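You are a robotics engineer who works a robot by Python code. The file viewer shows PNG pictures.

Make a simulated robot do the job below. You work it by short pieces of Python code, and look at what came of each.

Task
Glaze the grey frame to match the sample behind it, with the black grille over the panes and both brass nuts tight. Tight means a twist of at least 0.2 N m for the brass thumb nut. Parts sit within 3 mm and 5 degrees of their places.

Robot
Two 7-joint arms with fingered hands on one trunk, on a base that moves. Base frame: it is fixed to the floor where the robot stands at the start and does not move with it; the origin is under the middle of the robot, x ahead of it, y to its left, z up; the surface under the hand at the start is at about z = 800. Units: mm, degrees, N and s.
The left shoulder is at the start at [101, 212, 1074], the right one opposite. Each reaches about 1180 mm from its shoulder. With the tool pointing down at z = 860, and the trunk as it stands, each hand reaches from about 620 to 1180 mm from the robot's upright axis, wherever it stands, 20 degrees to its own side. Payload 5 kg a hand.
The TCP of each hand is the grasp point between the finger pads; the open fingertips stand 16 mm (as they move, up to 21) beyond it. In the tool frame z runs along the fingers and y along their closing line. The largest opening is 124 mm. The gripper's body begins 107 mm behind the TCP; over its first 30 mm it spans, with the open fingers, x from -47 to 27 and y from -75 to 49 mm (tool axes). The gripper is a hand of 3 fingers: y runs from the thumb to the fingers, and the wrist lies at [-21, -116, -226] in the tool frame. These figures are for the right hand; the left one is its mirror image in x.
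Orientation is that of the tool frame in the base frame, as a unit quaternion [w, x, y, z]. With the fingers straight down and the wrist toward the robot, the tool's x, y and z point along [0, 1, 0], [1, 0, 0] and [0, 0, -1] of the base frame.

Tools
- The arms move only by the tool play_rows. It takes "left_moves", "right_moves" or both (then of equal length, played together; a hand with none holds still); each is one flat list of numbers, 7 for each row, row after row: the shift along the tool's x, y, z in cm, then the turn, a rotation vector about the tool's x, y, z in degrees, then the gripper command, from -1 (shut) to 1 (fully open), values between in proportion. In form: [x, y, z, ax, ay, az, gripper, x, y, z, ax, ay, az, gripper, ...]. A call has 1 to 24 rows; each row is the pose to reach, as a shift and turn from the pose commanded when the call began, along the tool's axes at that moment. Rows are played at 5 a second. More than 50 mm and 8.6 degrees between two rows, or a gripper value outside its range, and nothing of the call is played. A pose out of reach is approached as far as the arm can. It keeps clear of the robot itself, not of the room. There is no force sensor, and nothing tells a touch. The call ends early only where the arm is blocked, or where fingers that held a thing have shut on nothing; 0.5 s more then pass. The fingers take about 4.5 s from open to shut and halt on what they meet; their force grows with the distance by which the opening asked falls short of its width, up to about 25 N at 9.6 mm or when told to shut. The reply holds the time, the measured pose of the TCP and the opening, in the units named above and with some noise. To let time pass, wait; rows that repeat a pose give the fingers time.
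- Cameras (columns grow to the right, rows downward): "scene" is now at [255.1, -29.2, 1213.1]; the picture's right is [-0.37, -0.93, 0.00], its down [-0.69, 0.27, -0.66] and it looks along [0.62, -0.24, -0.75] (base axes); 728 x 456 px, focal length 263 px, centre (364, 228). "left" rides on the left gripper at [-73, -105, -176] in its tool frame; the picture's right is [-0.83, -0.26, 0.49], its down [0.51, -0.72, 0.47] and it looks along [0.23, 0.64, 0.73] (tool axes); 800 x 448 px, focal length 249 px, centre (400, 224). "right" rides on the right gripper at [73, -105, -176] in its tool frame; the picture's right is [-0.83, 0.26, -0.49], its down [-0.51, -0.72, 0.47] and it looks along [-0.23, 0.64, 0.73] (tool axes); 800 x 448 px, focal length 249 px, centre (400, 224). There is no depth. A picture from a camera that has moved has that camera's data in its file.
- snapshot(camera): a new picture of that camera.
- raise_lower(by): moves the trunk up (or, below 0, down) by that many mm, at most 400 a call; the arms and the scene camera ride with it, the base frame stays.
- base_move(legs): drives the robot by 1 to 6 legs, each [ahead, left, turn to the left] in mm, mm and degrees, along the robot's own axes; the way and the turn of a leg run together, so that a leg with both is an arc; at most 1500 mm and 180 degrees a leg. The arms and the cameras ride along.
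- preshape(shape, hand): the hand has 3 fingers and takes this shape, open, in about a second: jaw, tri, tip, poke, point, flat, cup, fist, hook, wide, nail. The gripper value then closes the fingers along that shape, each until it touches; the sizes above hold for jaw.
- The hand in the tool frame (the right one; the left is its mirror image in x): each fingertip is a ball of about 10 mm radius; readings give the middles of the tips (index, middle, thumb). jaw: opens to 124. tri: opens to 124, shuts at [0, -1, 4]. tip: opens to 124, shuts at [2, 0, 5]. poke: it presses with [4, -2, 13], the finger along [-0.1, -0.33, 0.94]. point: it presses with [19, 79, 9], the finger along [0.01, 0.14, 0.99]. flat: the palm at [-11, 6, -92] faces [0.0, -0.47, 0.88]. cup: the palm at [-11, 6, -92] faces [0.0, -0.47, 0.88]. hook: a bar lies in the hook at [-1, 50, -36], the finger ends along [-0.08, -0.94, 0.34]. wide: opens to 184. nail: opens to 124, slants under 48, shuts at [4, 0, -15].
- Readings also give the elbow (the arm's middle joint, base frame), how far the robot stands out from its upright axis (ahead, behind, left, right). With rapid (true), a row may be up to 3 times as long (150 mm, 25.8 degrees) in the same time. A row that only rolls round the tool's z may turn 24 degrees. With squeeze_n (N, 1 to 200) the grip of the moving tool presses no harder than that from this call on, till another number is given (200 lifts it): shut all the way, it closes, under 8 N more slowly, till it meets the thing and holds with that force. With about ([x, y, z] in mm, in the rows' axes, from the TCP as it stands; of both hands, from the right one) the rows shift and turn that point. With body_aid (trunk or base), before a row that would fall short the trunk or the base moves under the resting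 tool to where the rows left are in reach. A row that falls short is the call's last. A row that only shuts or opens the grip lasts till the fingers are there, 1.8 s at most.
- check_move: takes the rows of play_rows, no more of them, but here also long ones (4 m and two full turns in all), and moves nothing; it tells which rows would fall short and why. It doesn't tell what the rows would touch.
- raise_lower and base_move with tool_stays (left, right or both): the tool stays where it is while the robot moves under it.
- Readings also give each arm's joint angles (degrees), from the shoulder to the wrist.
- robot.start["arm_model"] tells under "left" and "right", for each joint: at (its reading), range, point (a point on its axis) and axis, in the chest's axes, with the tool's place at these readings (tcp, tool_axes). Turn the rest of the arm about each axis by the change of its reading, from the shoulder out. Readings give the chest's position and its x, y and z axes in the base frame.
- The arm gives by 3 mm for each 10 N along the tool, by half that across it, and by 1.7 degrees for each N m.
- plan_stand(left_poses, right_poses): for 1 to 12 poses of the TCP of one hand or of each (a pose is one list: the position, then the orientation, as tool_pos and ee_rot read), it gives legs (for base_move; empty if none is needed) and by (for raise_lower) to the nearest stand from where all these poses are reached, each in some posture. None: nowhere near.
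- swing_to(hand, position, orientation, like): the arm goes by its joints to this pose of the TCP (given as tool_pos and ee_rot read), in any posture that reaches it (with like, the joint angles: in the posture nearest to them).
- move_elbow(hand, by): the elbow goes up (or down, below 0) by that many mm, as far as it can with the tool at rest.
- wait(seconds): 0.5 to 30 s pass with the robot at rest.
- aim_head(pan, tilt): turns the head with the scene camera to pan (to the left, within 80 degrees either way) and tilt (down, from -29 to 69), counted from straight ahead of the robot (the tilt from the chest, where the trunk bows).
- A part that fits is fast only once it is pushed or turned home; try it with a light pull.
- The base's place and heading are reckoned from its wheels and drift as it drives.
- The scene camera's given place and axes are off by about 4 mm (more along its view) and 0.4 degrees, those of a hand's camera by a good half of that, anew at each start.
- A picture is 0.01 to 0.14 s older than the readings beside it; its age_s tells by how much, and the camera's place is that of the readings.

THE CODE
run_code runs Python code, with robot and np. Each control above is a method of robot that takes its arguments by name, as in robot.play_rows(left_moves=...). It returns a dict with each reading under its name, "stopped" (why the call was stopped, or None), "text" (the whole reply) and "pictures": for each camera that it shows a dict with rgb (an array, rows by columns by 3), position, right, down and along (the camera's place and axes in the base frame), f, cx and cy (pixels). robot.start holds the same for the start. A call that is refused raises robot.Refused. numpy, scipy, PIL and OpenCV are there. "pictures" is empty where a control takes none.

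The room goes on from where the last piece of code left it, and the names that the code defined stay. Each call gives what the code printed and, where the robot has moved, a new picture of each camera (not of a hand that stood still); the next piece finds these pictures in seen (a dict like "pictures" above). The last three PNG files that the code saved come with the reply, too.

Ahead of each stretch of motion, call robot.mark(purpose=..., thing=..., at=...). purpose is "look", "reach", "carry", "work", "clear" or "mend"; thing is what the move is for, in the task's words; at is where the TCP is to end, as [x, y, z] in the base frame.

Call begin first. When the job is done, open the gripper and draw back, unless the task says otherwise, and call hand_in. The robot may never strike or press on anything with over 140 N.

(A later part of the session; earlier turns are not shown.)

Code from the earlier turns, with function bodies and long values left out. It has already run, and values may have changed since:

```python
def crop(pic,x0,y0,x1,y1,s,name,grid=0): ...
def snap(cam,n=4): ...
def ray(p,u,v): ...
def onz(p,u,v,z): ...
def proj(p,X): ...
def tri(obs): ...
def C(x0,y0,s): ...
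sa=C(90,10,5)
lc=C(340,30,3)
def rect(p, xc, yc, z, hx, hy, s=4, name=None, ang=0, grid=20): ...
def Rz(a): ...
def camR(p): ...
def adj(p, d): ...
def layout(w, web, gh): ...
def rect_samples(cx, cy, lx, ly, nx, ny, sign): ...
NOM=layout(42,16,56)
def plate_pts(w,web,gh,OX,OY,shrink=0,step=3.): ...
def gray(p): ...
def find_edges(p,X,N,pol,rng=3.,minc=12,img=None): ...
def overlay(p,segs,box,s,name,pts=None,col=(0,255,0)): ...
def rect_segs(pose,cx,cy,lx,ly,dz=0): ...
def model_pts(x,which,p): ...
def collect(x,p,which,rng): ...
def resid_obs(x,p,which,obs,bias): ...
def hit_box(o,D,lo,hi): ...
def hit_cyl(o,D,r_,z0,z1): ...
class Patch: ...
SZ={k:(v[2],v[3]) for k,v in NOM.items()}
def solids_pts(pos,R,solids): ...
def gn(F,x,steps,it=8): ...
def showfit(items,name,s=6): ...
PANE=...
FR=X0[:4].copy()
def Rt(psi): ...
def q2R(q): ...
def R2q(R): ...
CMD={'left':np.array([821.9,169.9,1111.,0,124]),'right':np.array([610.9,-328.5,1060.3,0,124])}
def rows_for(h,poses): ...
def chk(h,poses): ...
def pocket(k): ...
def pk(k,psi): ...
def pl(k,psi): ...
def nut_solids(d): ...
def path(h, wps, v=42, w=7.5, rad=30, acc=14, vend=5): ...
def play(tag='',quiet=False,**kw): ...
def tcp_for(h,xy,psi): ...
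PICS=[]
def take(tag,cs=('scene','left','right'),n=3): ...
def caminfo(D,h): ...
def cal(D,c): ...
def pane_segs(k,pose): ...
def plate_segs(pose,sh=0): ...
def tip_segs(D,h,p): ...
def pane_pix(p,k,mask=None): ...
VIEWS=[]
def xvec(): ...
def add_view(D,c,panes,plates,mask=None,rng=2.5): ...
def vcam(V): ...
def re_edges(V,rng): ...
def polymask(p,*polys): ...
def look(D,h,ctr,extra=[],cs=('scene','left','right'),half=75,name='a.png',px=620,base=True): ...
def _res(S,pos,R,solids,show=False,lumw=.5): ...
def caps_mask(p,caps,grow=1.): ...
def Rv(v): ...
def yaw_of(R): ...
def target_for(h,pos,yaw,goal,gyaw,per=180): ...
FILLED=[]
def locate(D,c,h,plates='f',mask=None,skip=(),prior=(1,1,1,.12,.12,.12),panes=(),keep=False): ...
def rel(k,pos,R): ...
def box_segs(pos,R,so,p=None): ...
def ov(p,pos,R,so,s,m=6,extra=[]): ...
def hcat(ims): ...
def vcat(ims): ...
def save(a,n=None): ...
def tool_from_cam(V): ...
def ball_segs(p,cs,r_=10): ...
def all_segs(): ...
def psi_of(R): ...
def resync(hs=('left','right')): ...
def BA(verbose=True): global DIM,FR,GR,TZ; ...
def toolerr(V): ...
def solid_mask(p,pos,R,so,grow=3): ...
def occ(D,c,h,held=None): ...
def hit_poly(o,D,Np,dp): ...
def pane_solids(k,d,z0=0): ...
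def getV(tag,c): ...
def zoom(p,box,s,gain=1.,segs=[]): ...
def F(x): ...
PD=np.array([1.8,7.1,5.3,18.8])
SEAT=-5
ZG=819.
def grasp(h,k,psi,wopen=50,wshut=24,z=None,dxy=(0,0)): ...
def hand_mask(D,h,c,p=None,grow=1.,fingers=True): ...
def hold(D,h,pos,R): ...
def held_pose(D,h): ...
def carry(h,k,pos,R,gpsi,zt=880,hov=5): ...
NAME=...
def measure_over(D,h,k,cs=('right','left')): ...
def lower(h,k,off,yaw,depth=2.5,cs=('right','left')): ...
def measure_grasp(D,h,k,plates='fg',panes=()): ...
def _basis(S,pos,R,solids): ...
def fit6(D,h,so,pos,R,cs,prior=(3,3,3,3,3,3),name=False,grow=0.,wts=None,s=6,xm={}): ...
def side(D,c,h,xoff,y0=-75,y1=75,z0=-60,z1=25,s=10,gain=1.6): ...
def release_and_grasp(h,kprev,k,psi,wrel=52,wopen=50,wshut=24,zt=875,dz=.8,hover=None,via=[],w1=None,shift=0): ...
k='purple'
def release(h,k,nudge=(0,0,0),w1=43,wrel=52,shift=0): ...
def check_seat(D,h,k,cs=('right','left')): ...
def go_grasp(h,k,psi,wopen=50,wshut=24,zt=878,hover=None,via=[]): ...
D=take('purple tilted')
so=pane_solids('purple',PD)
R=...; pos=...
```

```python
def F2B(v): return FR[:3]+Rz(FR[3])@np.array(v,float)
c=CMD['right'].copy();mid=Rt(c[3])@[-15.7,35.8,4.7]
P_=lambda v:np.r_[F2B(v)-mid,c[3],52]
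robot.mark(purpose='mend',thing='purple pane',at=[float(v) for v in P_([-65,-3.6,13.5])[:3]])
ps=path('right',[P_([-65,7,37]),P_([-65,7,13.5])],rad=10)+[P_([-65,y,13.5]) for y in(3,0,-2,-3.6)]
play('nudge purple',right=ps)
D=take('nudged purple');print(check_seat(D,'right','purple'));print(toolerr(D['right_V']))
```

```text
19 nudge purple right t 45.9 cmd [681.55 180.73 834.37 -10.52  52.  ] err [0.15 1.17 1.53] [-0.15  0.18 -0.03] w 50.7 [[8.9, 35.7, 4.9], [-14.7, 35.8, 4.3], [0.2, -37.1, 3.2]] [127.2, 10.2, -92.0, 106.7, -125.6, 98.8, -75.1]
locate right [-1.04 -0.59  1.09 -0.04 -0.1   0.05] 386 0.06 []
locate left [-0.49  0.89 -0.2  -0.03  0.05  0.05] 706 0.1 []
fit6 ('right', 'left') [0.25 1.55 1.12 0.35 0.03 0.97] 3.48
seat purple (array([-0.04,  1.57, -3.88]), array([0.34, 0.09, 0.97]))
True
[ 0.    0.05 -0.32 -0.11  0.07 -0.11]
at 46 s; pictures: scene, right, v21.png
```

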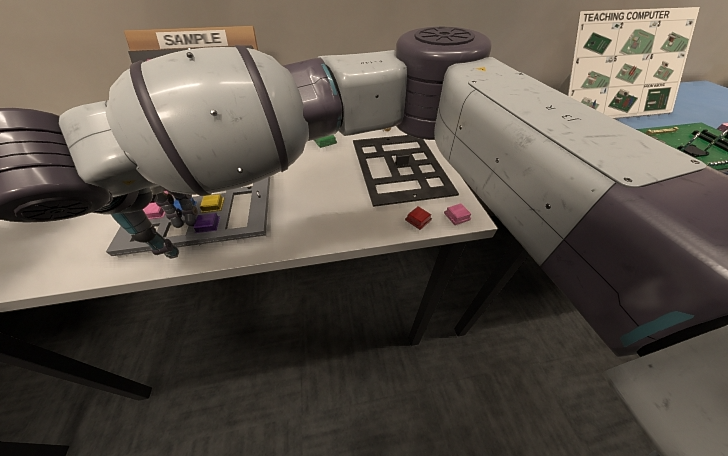

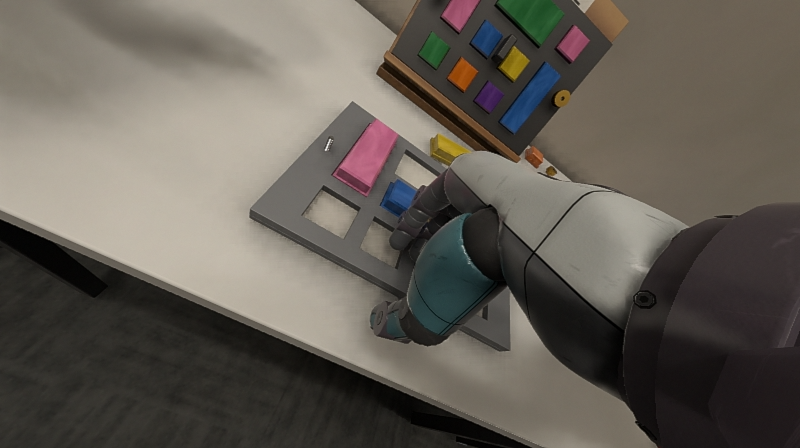

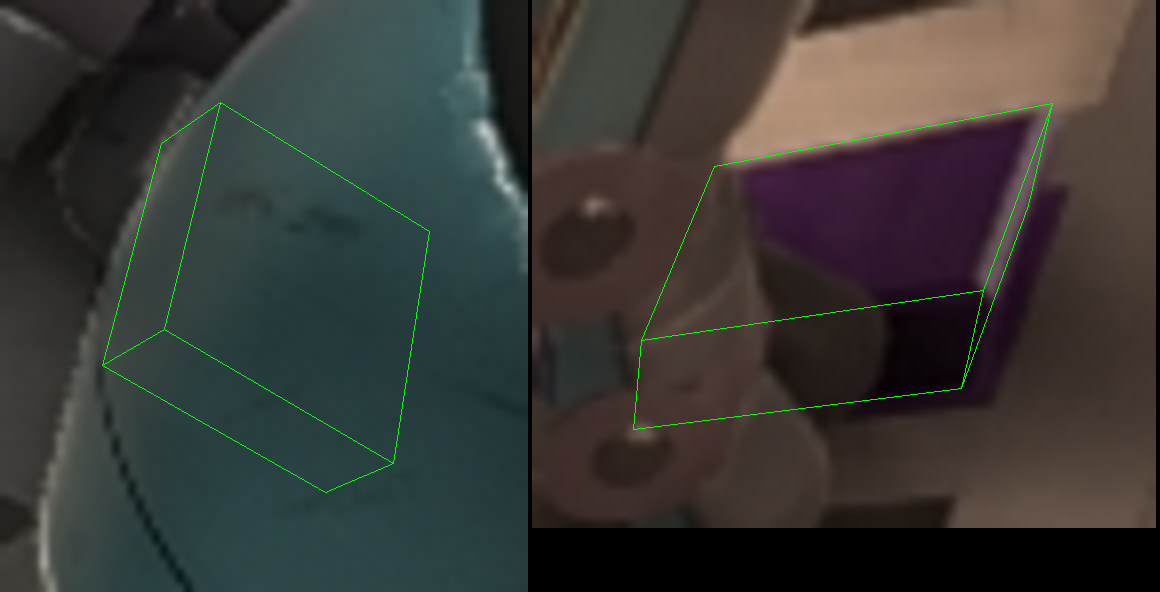

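```python
Dy=[d for d in PICS if d['tag']=='grasp yellow'][0];Dh=[d for d in PICS if d['tag']=='hover blue'][0];Do=[d for d in PICS if d['tag']=='over blue'][0]
s_,l_,r_=[PICS[0][c+'_fit'] for c in('scene','left','right')]
def B2F(X): return Rz(FR[3]).T@(np.array(X)-FR[:3])
for n,o in {'grTR':[(s_,sa(812,182)),(l_,lc(480,173)),(r_,C(260,0,6)(463,35)),(Dh['right_fit'],(611,63))],'grTL':[(s_,sa(190,207)),(l_,lc(50,410))],'grBR':[(s_,sa(900,618)),(r_,C(260,0,6)(150,582))],
 'nutR':[(s_,sa(818,403)),(l_,lc(523,370)),(r_,C(260,0,6)(236,273)),(Dh['right_fit'],(525.5,111.5))],'boardTR':[(s_,sa(814,80)),(l_,lc(452,70))]}.items():
    X,e=tri(o);print(n,B2F(X),np.abs(e).max().round(1))
for k,psi in(('orange',-17.6),('greenW',-82),('greenW',8),('green',18.8),('green',-71.2)):
    t=np.r_[tcp_for('right',PANE[k],psi),ZG];print(k,psi,'cam',B2F(t+Rt(psi)@[73,-105,-176]),'wrist',B2F(t+Rt(psi)@[-21,-116,-226]),'tcp',B2F(t))
p=cal(Dy,'scene');p2=cal(PICS[-6],'scene');print(PICS[-6]['tag'])
save(hcat([zoom(p,(280,75,360,135),10,1.3,ball_segs(p,[Dy['right_fit']['position']],20)),zoom(p2,(30,120,110,180),10,1.3,ball_segs(p2,[cal(PICS[-6],'right')['position']],20))]))
def pk(k,psi,z=819): return [*tcp_for('right',PANE[k],psi),z,psi]
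up=[690,180,880,-10]
for seq in([up,pk('greenW',8),pl('greenW',-100.75)],[up,pk('greenW',8),pl('greenW',79.25)],[up,pk('greenW',-82),pl('greenW',-10.75)],[up,pk('green',18.8),pl('green',-10.75)],[up,pk('orange',-17.6),pl('orange',-10.75)],[up,pk('blueL',-89),pl('blueL',-100.75)]): print(chk('right',seq).split('\n')[0])
```

```text
grTR [ 342.26 -141.26  205.4 ] 1.9
grTL [340.45 140.89 206.76] 0.3
grBR [ 240.78 -143.05   25.44] 1.1
nutR [ 275.52 -127.09  125.26] 0.3
boardTR [ 389.99 -148.96  237.2 ] 0.0
orange -17.6 cam [ 285.19 -152.18  178.83] wrist [ 263.06 -244.2   228.83] tcp [ 380.74 -237.18    2.83]
greenW -82 cam [ 302.18 -161.49  178.83] wrist [ 209.64 -181.3   228.83] tcp [ 266.82 -284.39    2.83]
greenW 8 cam [ 139.48 -246.83  178.83] wrist [ 159.29 -339.38  228.83] tcp [ 262.38 -282.2     2.83]
green 18.8 cam [ 213.33 -378.06  178.83] wrist [ 250.12 -465.25  228.83] tcp [ 340.67 -389.77    2.83]
green -71.2 cam [ 357.15 -263.74  178.83] wrist [ 269.96 -300.54  228.83] tcp [ 345.44 -391.08    2.83]
grasp purple
every row is in reach
right hand would fall short: row 3 (row 3: joint 7 at its end (1 is at the shoulder); short by 156.0 mm and 33.0 degrees; another posture of the arm reaches the last pose; with body_aid the robot looks for a place from which the rows are in reach)
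every row is in reach
right hand would fall short: row 2 (row 2: joint 7 at its end (1 is at the shoulder); short by 25.0 mm and 1.0 degrees; another posture of the arm reaches the last pose; with body_aid the robot looks for a place from which the rows are in reach)
every row is in reach
right hand would fall short: row 2 (row 2: the arm is stretched; short by 6.0 mm and 1.0 degrees; another posture of the arm reaches the last pose; with body_aid the robot looks for a place from which the rows are in reach)
at 46 s; pictures: scene, v22.png
```

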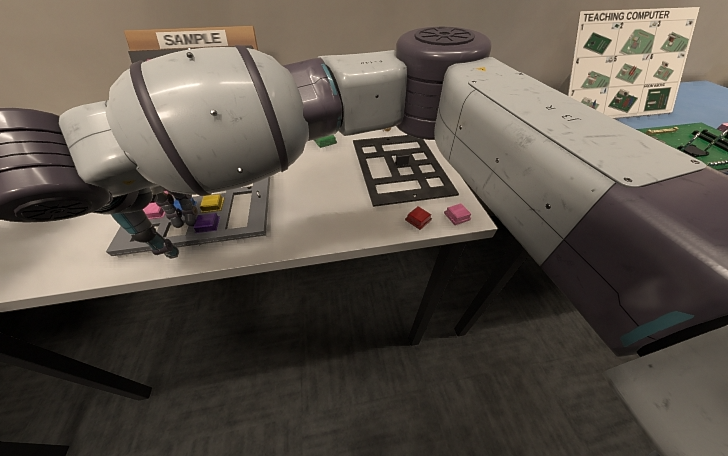

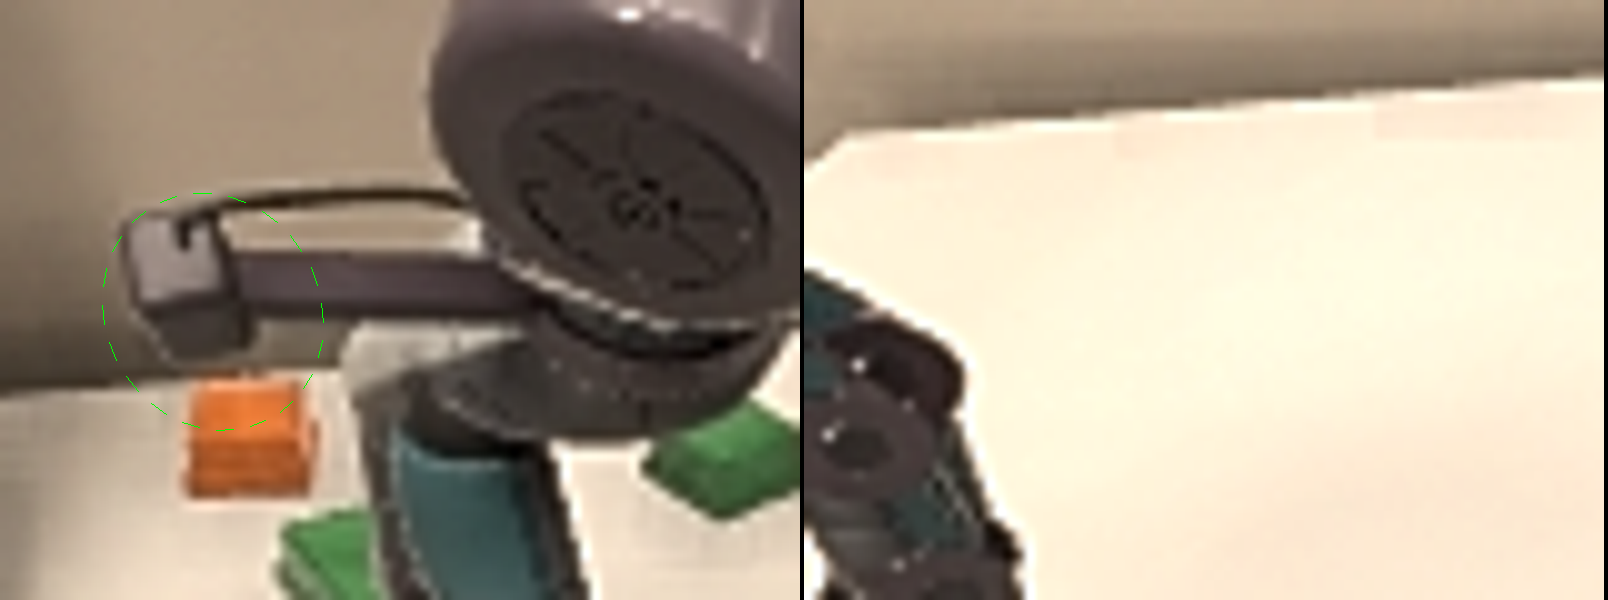

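```python
def release(h,k,nudge=(0,0,0),w1=44,wrel=52):
    c=CMD[h].copy();t1=c.copy();t1[:3]+=Rz(FR[3])@nudge;t2=t1.copy();t2[4]=w1
    t3=t2.copy();t3[2]+=8;t4=t2.copy();t4[2]+=26;t4[4]=wrel
    robot.mark(purpose='clear',thing=NAME[k],at=[float(v) for v in t4[:3]])
    if k not in FILLED: FILLED.append(k)
    play('release '+k,**{h:([t1] if any(nudge) else [])+[t2,t3,t4]});return check_seat(take('released '+k),h,k)
def go_grasp(h,k,psi,wopen=50,wshut=24,zt=878,hover=None,via=[],first=None):
    c=CMD[h].copy();xy=tcp_for(h,PANE[k],psi)
    e=np.r_[xy,zt,psi,wopen];a=c+(e-c)*min(.5,25/np.linalg.norm(e[:2]-c[:2]));a[2]=zt
    ps=path(h,[a if first is None else first]+via+[e,[*xy,hover or ZG,psi,wopen]],rad=26)
    for p in ps:
        if p[2]>860 or np.linalg.norm(p[:2]-c[:2])>50: p[4]=wopen
    ps+=([] if hover else [[*xy,ZG,psi,wshut]])
    t=chk(h,ps[-24:])
    if 'every row' not in t: print(t);raise RuntimeError
    robot.mark(purpose='reach',thing=NAME[k],at=[float(xy[0]),float(xy[1]),ZG])
    play('grasp '+k,**{h:ps},squeeze_n=14);return take(('hover ' if hover else 'grasp ')+k)
k='greenW';c=CMD['right']
D=go_grasp('right',k,PANE[k][2],wopen=110,wshut=82,first=[c[0]+2,c[1]+10,878,c[3],52])
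pos,R=measure_grasp(D,'right',k,panes=['orange'])
```

```text
20 grasp greenW right t 51.1 cmd [ 983.52 -176.04  819.      8.02   82.  ] err [-0.42  0.94 -0.3 ] [-0.08 -0.09  0.17] w 90.2 [[8.6, 53.7, 4.8], [-15.5, 52.8, 4.5], [0.0, -55.3, 3.5]] [123.1, 36.2, -87.4, 75.7, -114.6, 58.8, -142.6]
locate right [-0.43  0.18  0.57 -0.01 -0.    0.05] 33 0.05 [0.01 0.01]
toolerr [ 0.46  0.52 -0.23 -0.09 -0.15  0.18]
fit6 ['right'] [-0.43  0.18  0.1   1.36 -0.31  0.09] 2.67
locate left [-0.23  1.   -0.26 -0.04  0.02  0.03] 825 0.08 []
at 51 s; pictures: scene, right, v23.png
```

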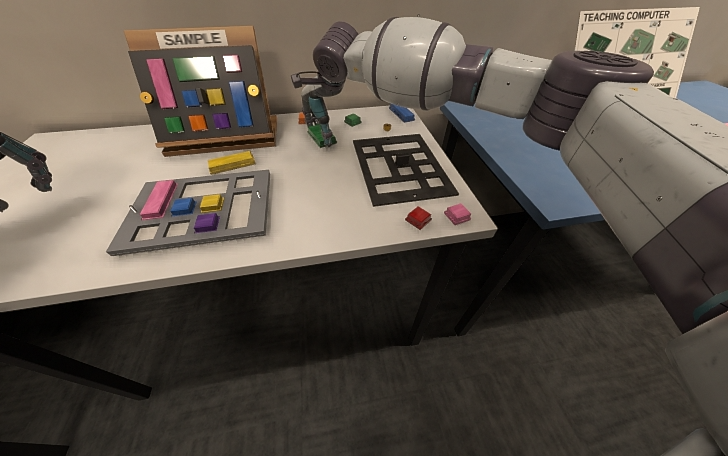

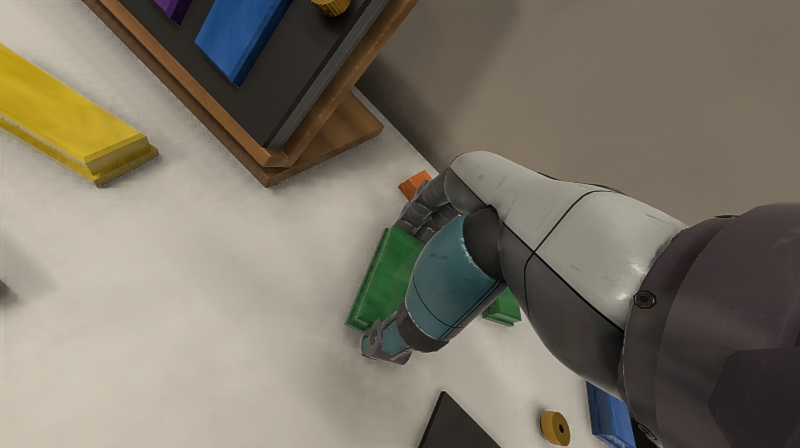

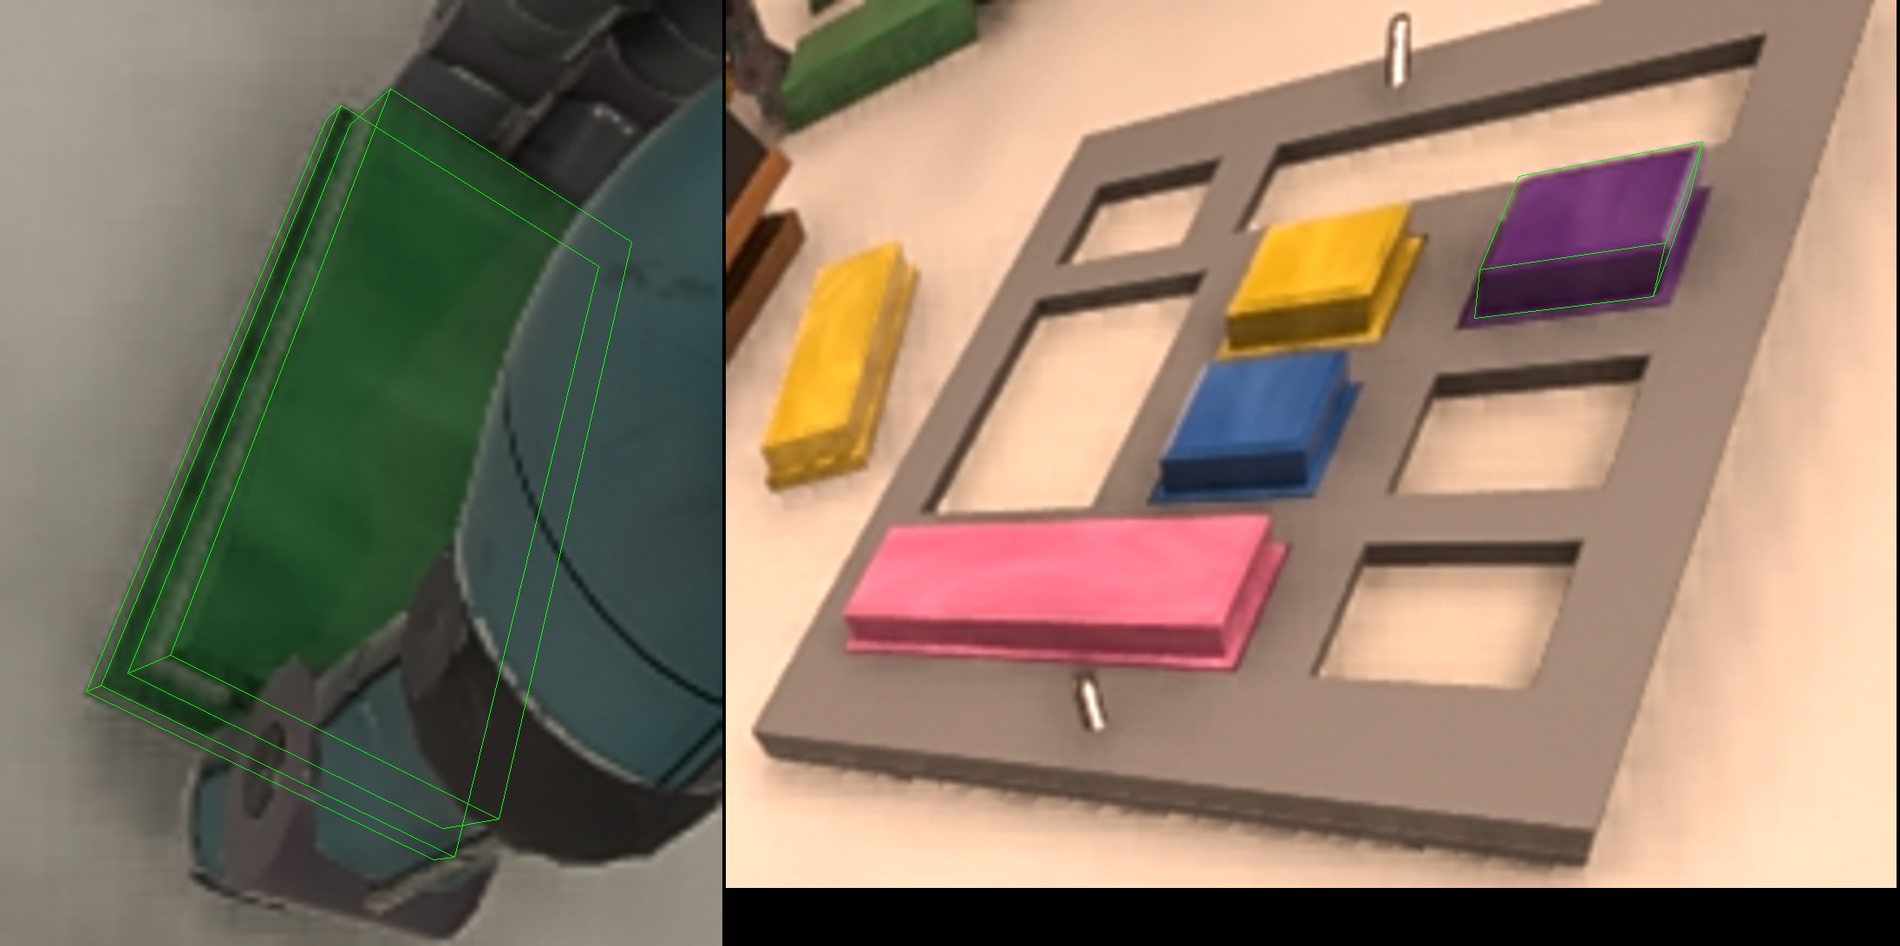

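```python
VIEWS.pop()
D=carry('right',k,pos,R,FR[3]-90);M=measure_over(D,'right',k,cs=('right','left','scene'));print(D['rep']['right_elbow'])
```

```text
21 over greenW right t 55.4 cmd [ 838.52  138.33  840.45 -100.84   82.  ] err [-0.12 -0.73 -0.55] [-0.11  0.01  0.17] w 90.8 [[8.2, 53.2, 4.9], [-16.6, 54.2, 4.9], [0.0, -55.3, 3.5]] [134.4, -11.4, -108.9, 46.6, -86.2, 114.4, -26.4]
locate right [-1.13 -0.17 -0.11  0.02 -0.04  0.03] 180 0.07 []
locate left [-0.07  0.95 -0.47 -0.03 -0.02  0.03] 519 0.08 []
locate scene [ 0.13 -0.02  0.27  0.02 -0.01 -0.01] 691 0.1 []
toolerr [ 0.83 -0.81 -0.99 -0.13 -0.16  0.15]
rigid (array([ 0.62, -0.1 ,  4.21]), array([ 1.6 , -0.46, -0.02]))
fit6 ['right'] [-0.02 -0.18  0.01 -0.03  0.26 -0.22] 2.62
own (array([ 0.63, -0.28,  4.22]), array([ 1.34, -0.54, -0.24]))
fit6 ('right', 'left', 'scene') [ 0.09 -0.39 -0.06 -0.14 -0.69 -0.2 ] 3.84
all (array([ 0.78, -0.47,  4.15]), array([ 2.3 , -0.47, -0.22]))
[561.3, -86.5, 1125.7]
at 55 s; pictures: scene, right, v24.png
```

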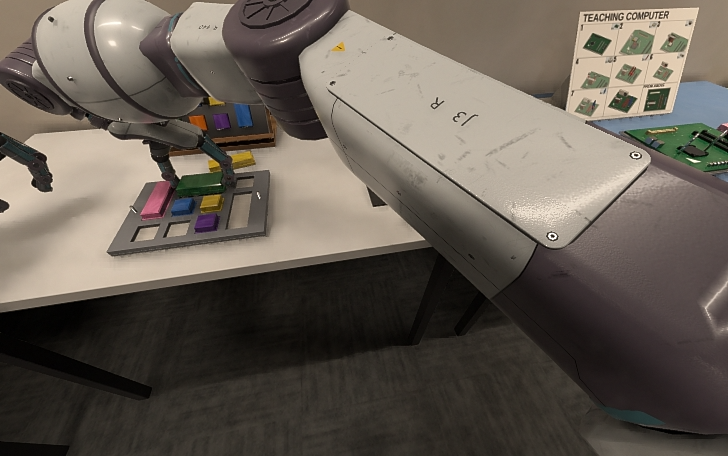

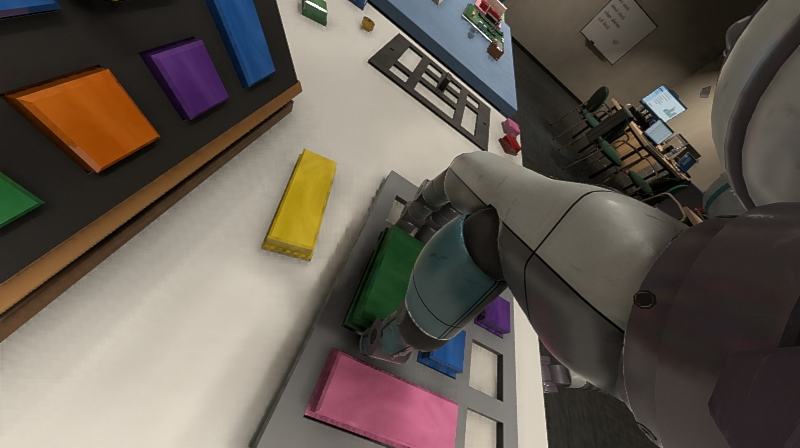

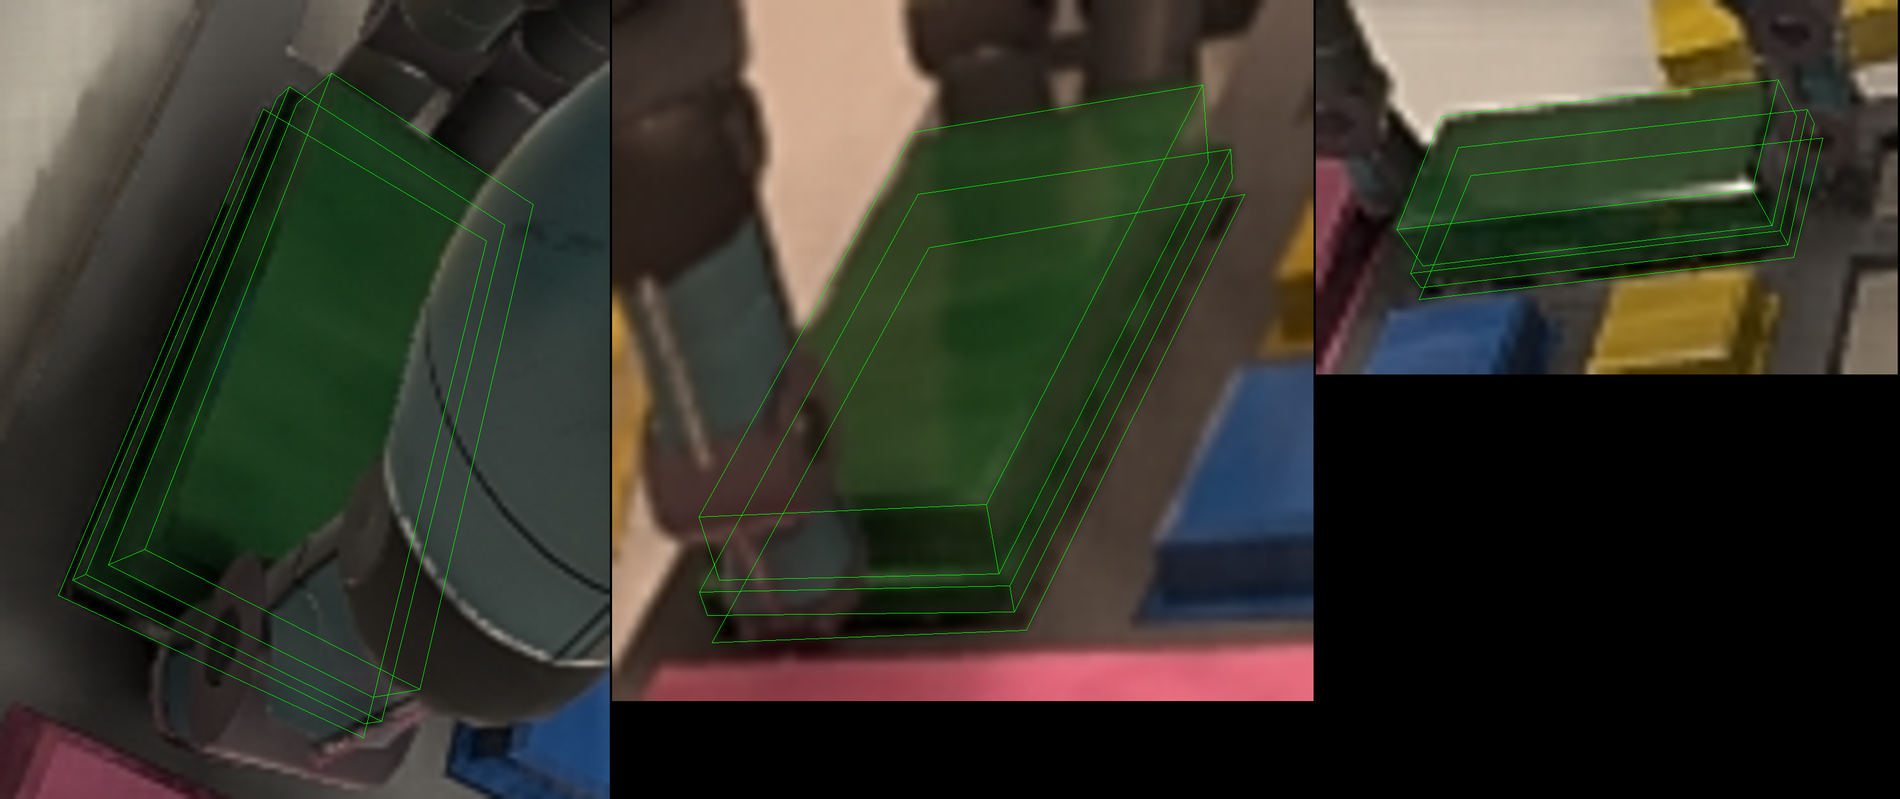

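```python
hold(D,'right',M[1][0],M[1][1])
D=lower('right',k,(.75,-.35,4.2),-.2,depth=3)
```

```text
22 in greenW right t 56.3 cmd [ 837.85  138.82  833.25 -100.64   82.  ] err [1.05 0.78 0.85] [-0.23  0.02  0.08] w 90.9 [[8.2, 53.2, 4.9], [-16.6, 54.2, 4.9], [-0.1, -54.3, 3.9]] [134.0, -11.6, -109.1, 46.6, -86.4, 114.1, -26.3]
locate right [-1.02  0.82 -0.65 -0.07  0.03  0.05] 191 0.08 []
locate left [-0.05  0.99 -0.48 -0.03 -0.02  0.03] 521 0.08 []
toolerr [ 0.94 -0.03 -0.4  -0.13 -0.15  0.09]
rigid (array([-0.17,  0.85, -2.38]), array([ 1.34, -0.55, -0.1 ]))
at 56 s; pictures: scene, right, v25.png
```

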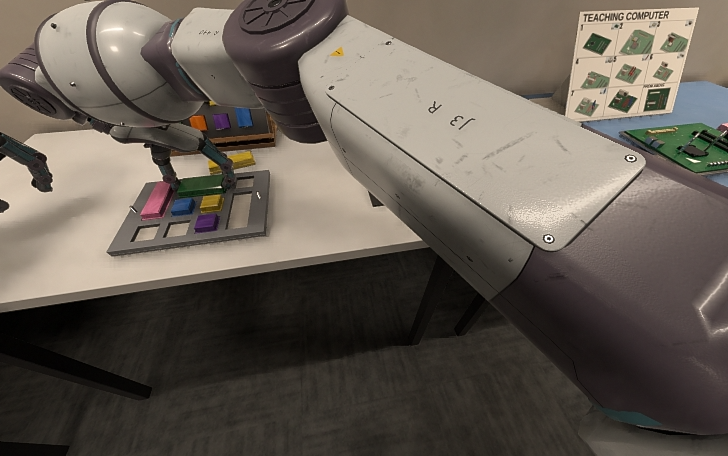

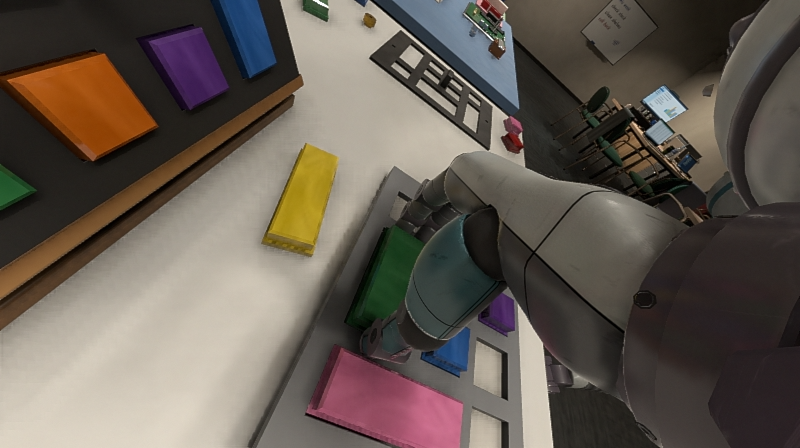

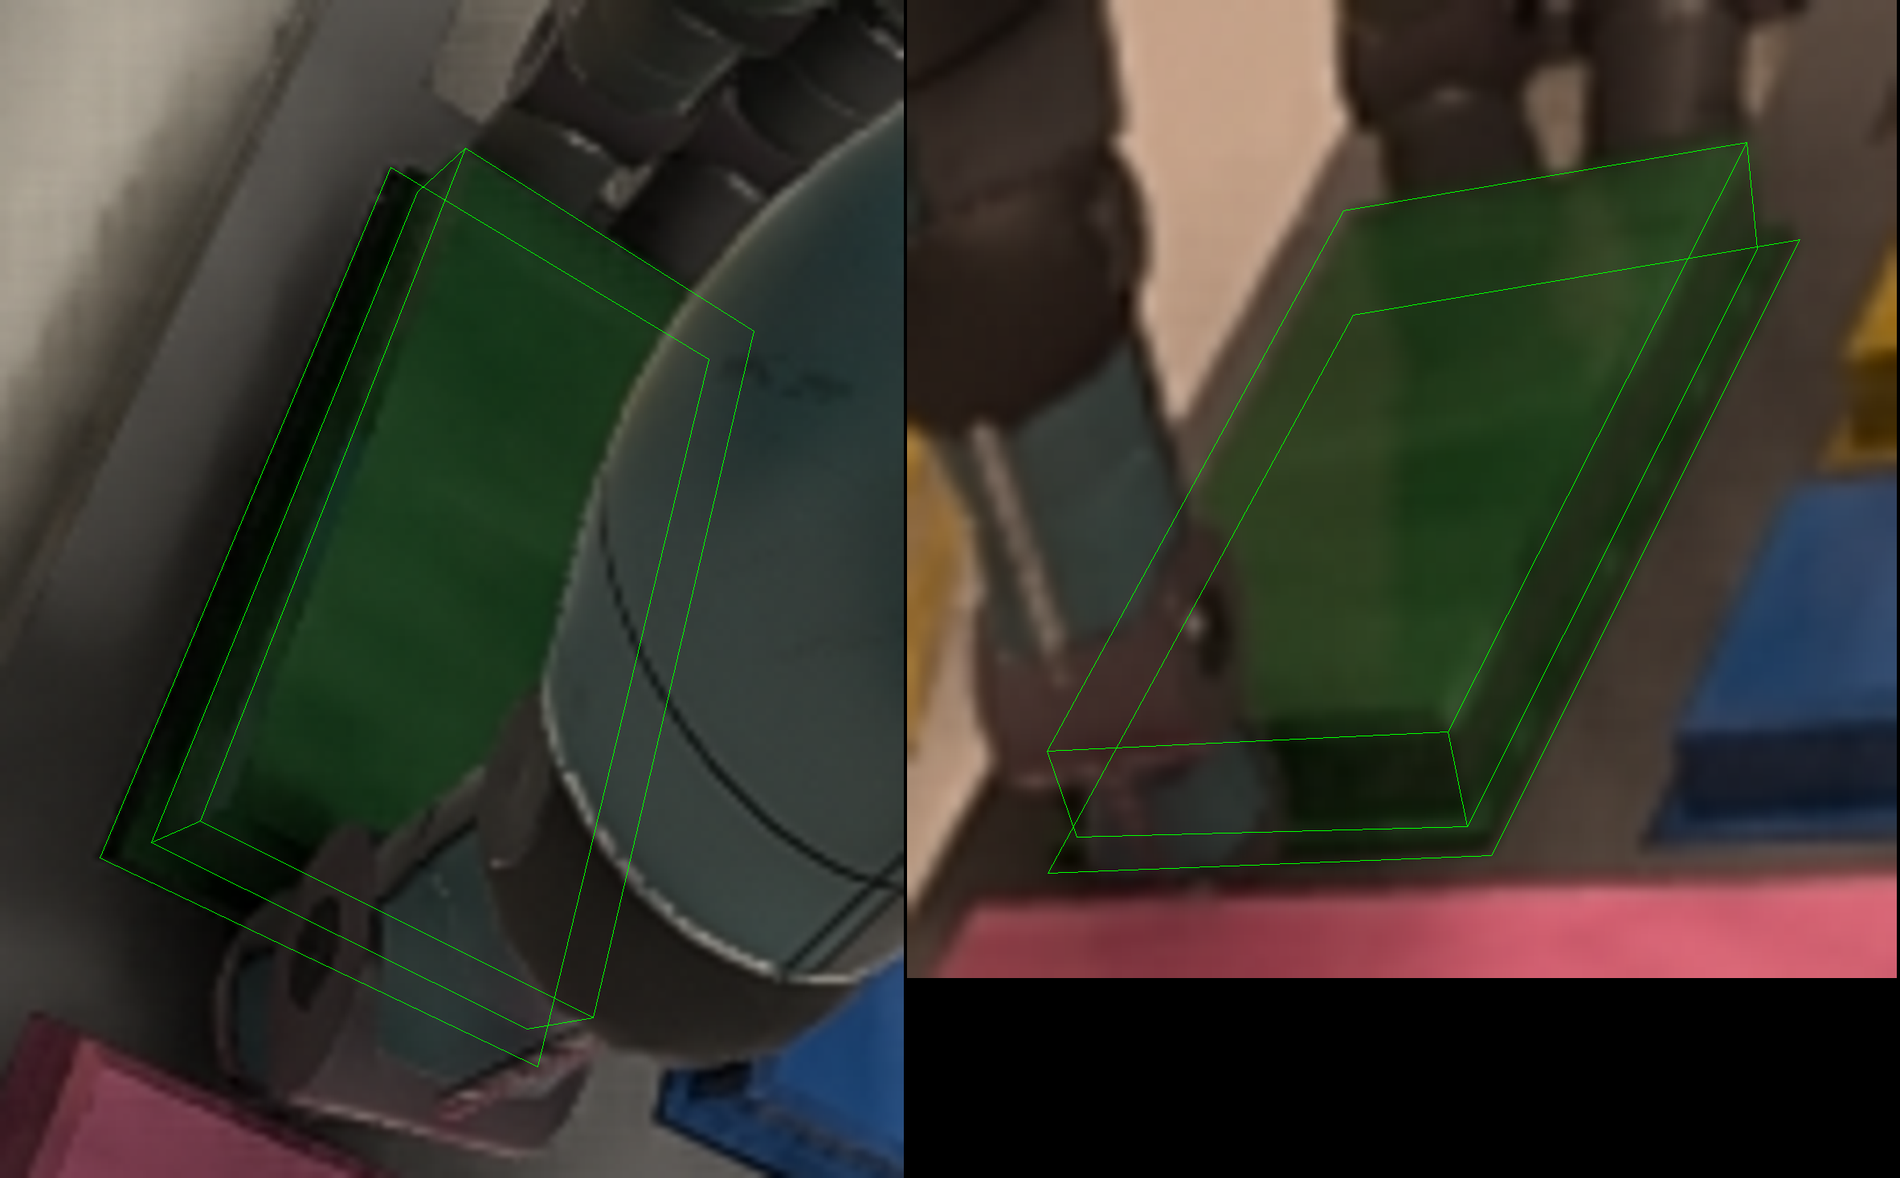

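```python
c=CMD['right'];print(chk('right',[[c[0],c[1],c[2]+26,c[3]]]))
print(release('right','greenW',(0,-.7,-.4),w1=102,wrel=112))
```

```text
every row is in reach
right fingertips at the last pose, as now bent (base frame): [[836.0, 86.0, 855.0], [812.0, 89.0, 855.0], [848.0, 193.0, 856.0]]
23 release greenW right t 58.6 cmd [ 837.72  138.13  858.85 -100.64  112.  ] err [0.78 1.27 0.35] [-0.11  0.01 -0.03] w 113.6 [[9.2, 65.9, 5.2], [-15.8, 66.0, 4.6], [0.6, -68.7, 3.5]] [135.5, -11.5, -108.3, 46.5, -85.8, 115.4, -26.8]
locate right [-0.42  1.43 -0.   -0.11 -0.01 -0.04] 205 0.09 []
locate left [-0.14  0.99 -0.46 -0.05 -0.    0.02] 602 0.08 []
fit6 ('right', 'left') [ 2.79  0.46 -0.2  -4.81 -2.33  0.72] 3.86
seat greenW (array([ 2.66,  0.97, -5.2 ]), array([-4.29, -3.19,  0.72]))
False
at 59 s; pictures: scene, right, v26.png
```

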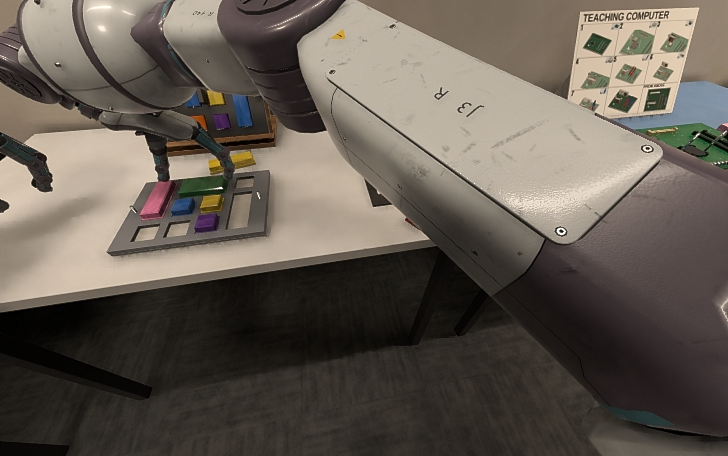

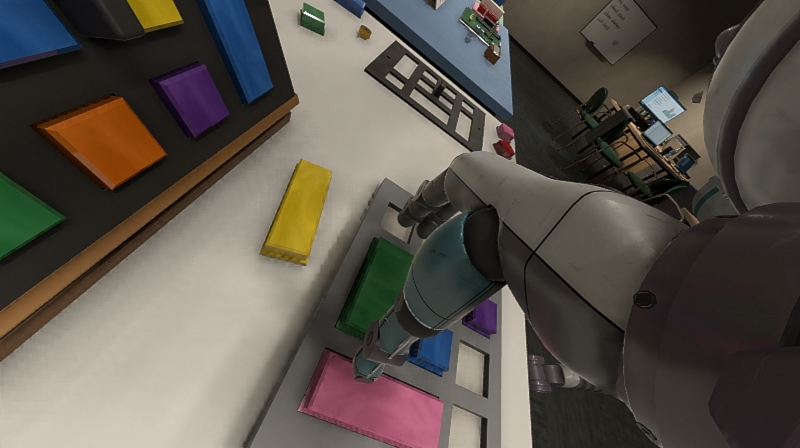

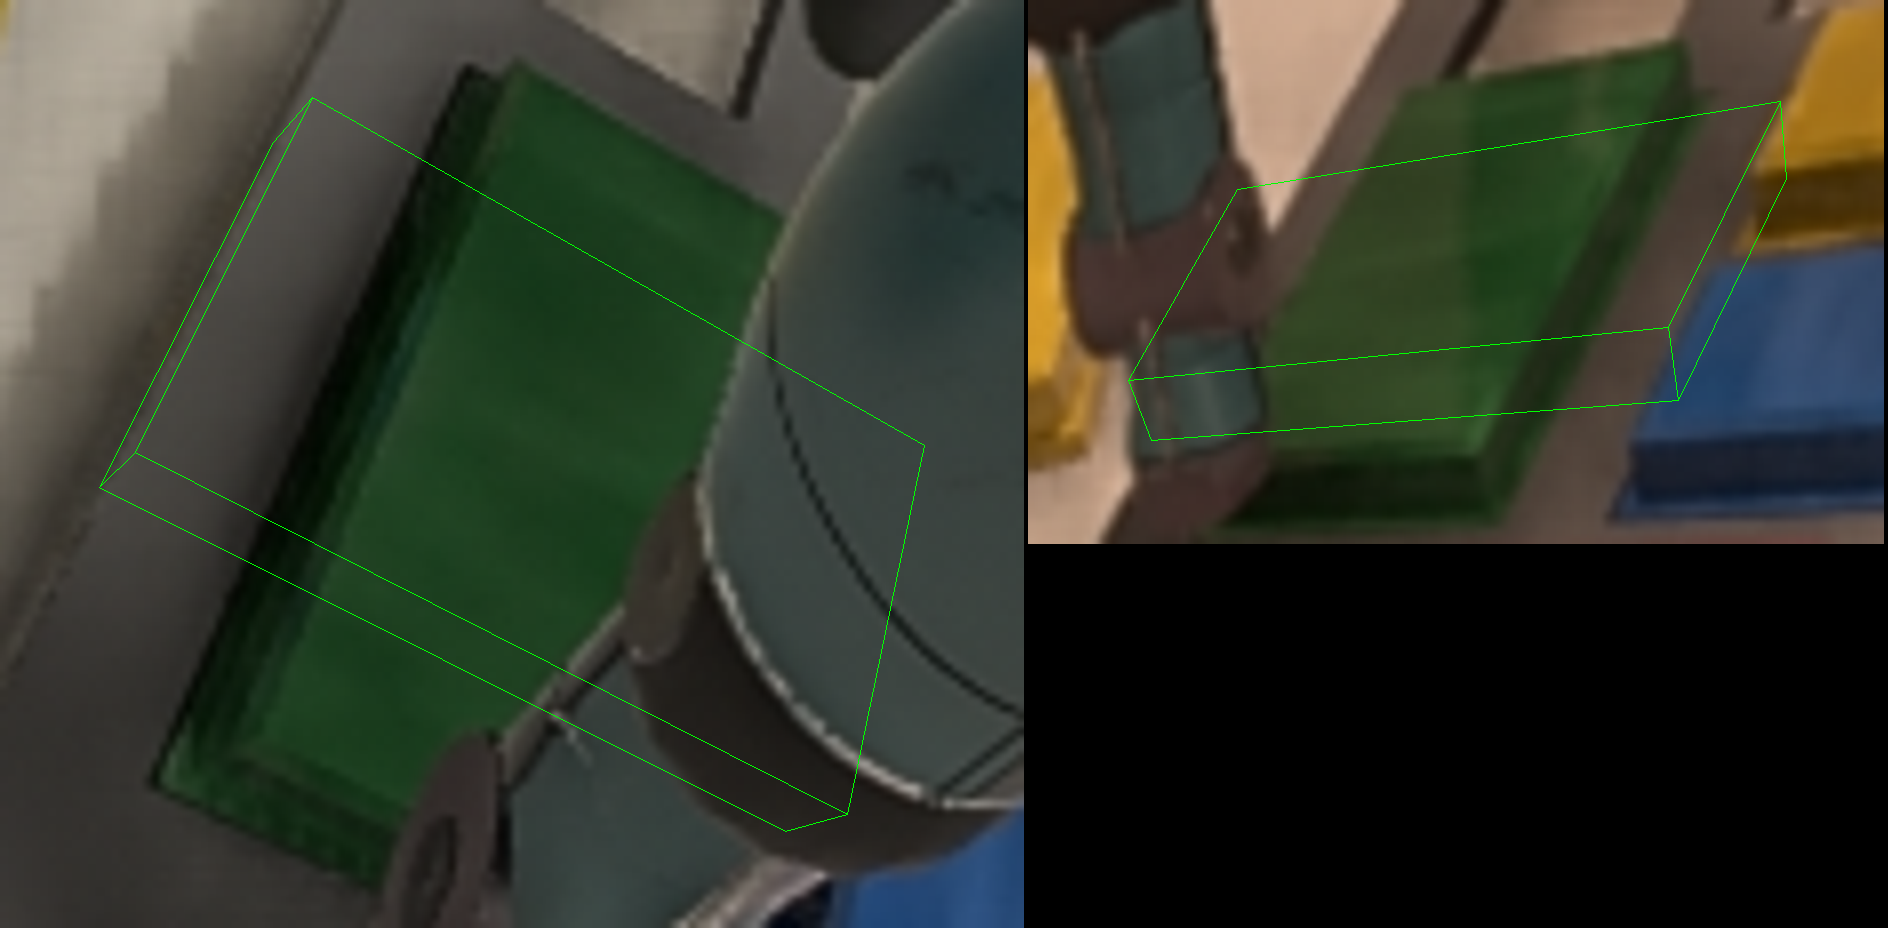

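```python
SZ['greenW']=(56,100)
print(check_seat(PICS[-1],'right','greenW'))
Dg=[d for d in PICS if d['tag']=='grasp greenW'][0]
for j,dd in(('blueL',Dg),('green',Dg),('orange',Dy),('green',PICS[-1]),('pink',PICS[-1])):
    print(j,PANE[j],pane_pix(dd['right_fit'],j,hand_mask(dd,'right','right'))[1:])
print(chk('right',[[900,-100,880,-50],pk('blueL',1),pl('blueL',-10.75)]))
p=Dg['right_fit'];save(zoom(p,(470,280,670,448),8,1.3,all_segs()))
```

```text
locate right [-0.42  1.43 -0.   -0.11 -0.01 -0.04] 205 0.09 []
locate left [-0.11  1.01 -0.49 -0.05 -0.01  0.02] 591 0.08 []
fit6 ('right', 'left') [ 0.59  0.58 -0.5  -0.69 -0.5   0.12] 3.26
seat greenW (array([ 0.47,  0.68, -5.5 ]), array([-0.59, -0.62,  0.12]))
True
blueL [1037.75 -474.97    0.98] (array([1037.12, -473.  ,    2.43]), np.float64(4.734236302972586))
green [1041.5  -299.64   18.82] (array([1041.29, -300.69,   19.42]), np.float64(5.532390738054479))
orange [1107.15 -157.23  -17.56] (array([1107.23, -157.11,  -17.77]), np.float64(5.506796578980207))
green [1041.5  -299.64   18.82] (array([1040.42, -298.31,   18.24]), np.float64(7.665376355819229))
pink [ 555.48 -366.13    0.64] (array([ 554.88, -367.56,    1.08]), np.float64(8.489942033307315))
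every row is in reach
right fingertips at the last pose, as now bent (base frame): [[800.0, 67.0, 833.0], [796.0, 42.0, 833.0], [666.0, 83.0, 835.0]]
at 59 s; pictures: scene, v27.png, v28.png
```

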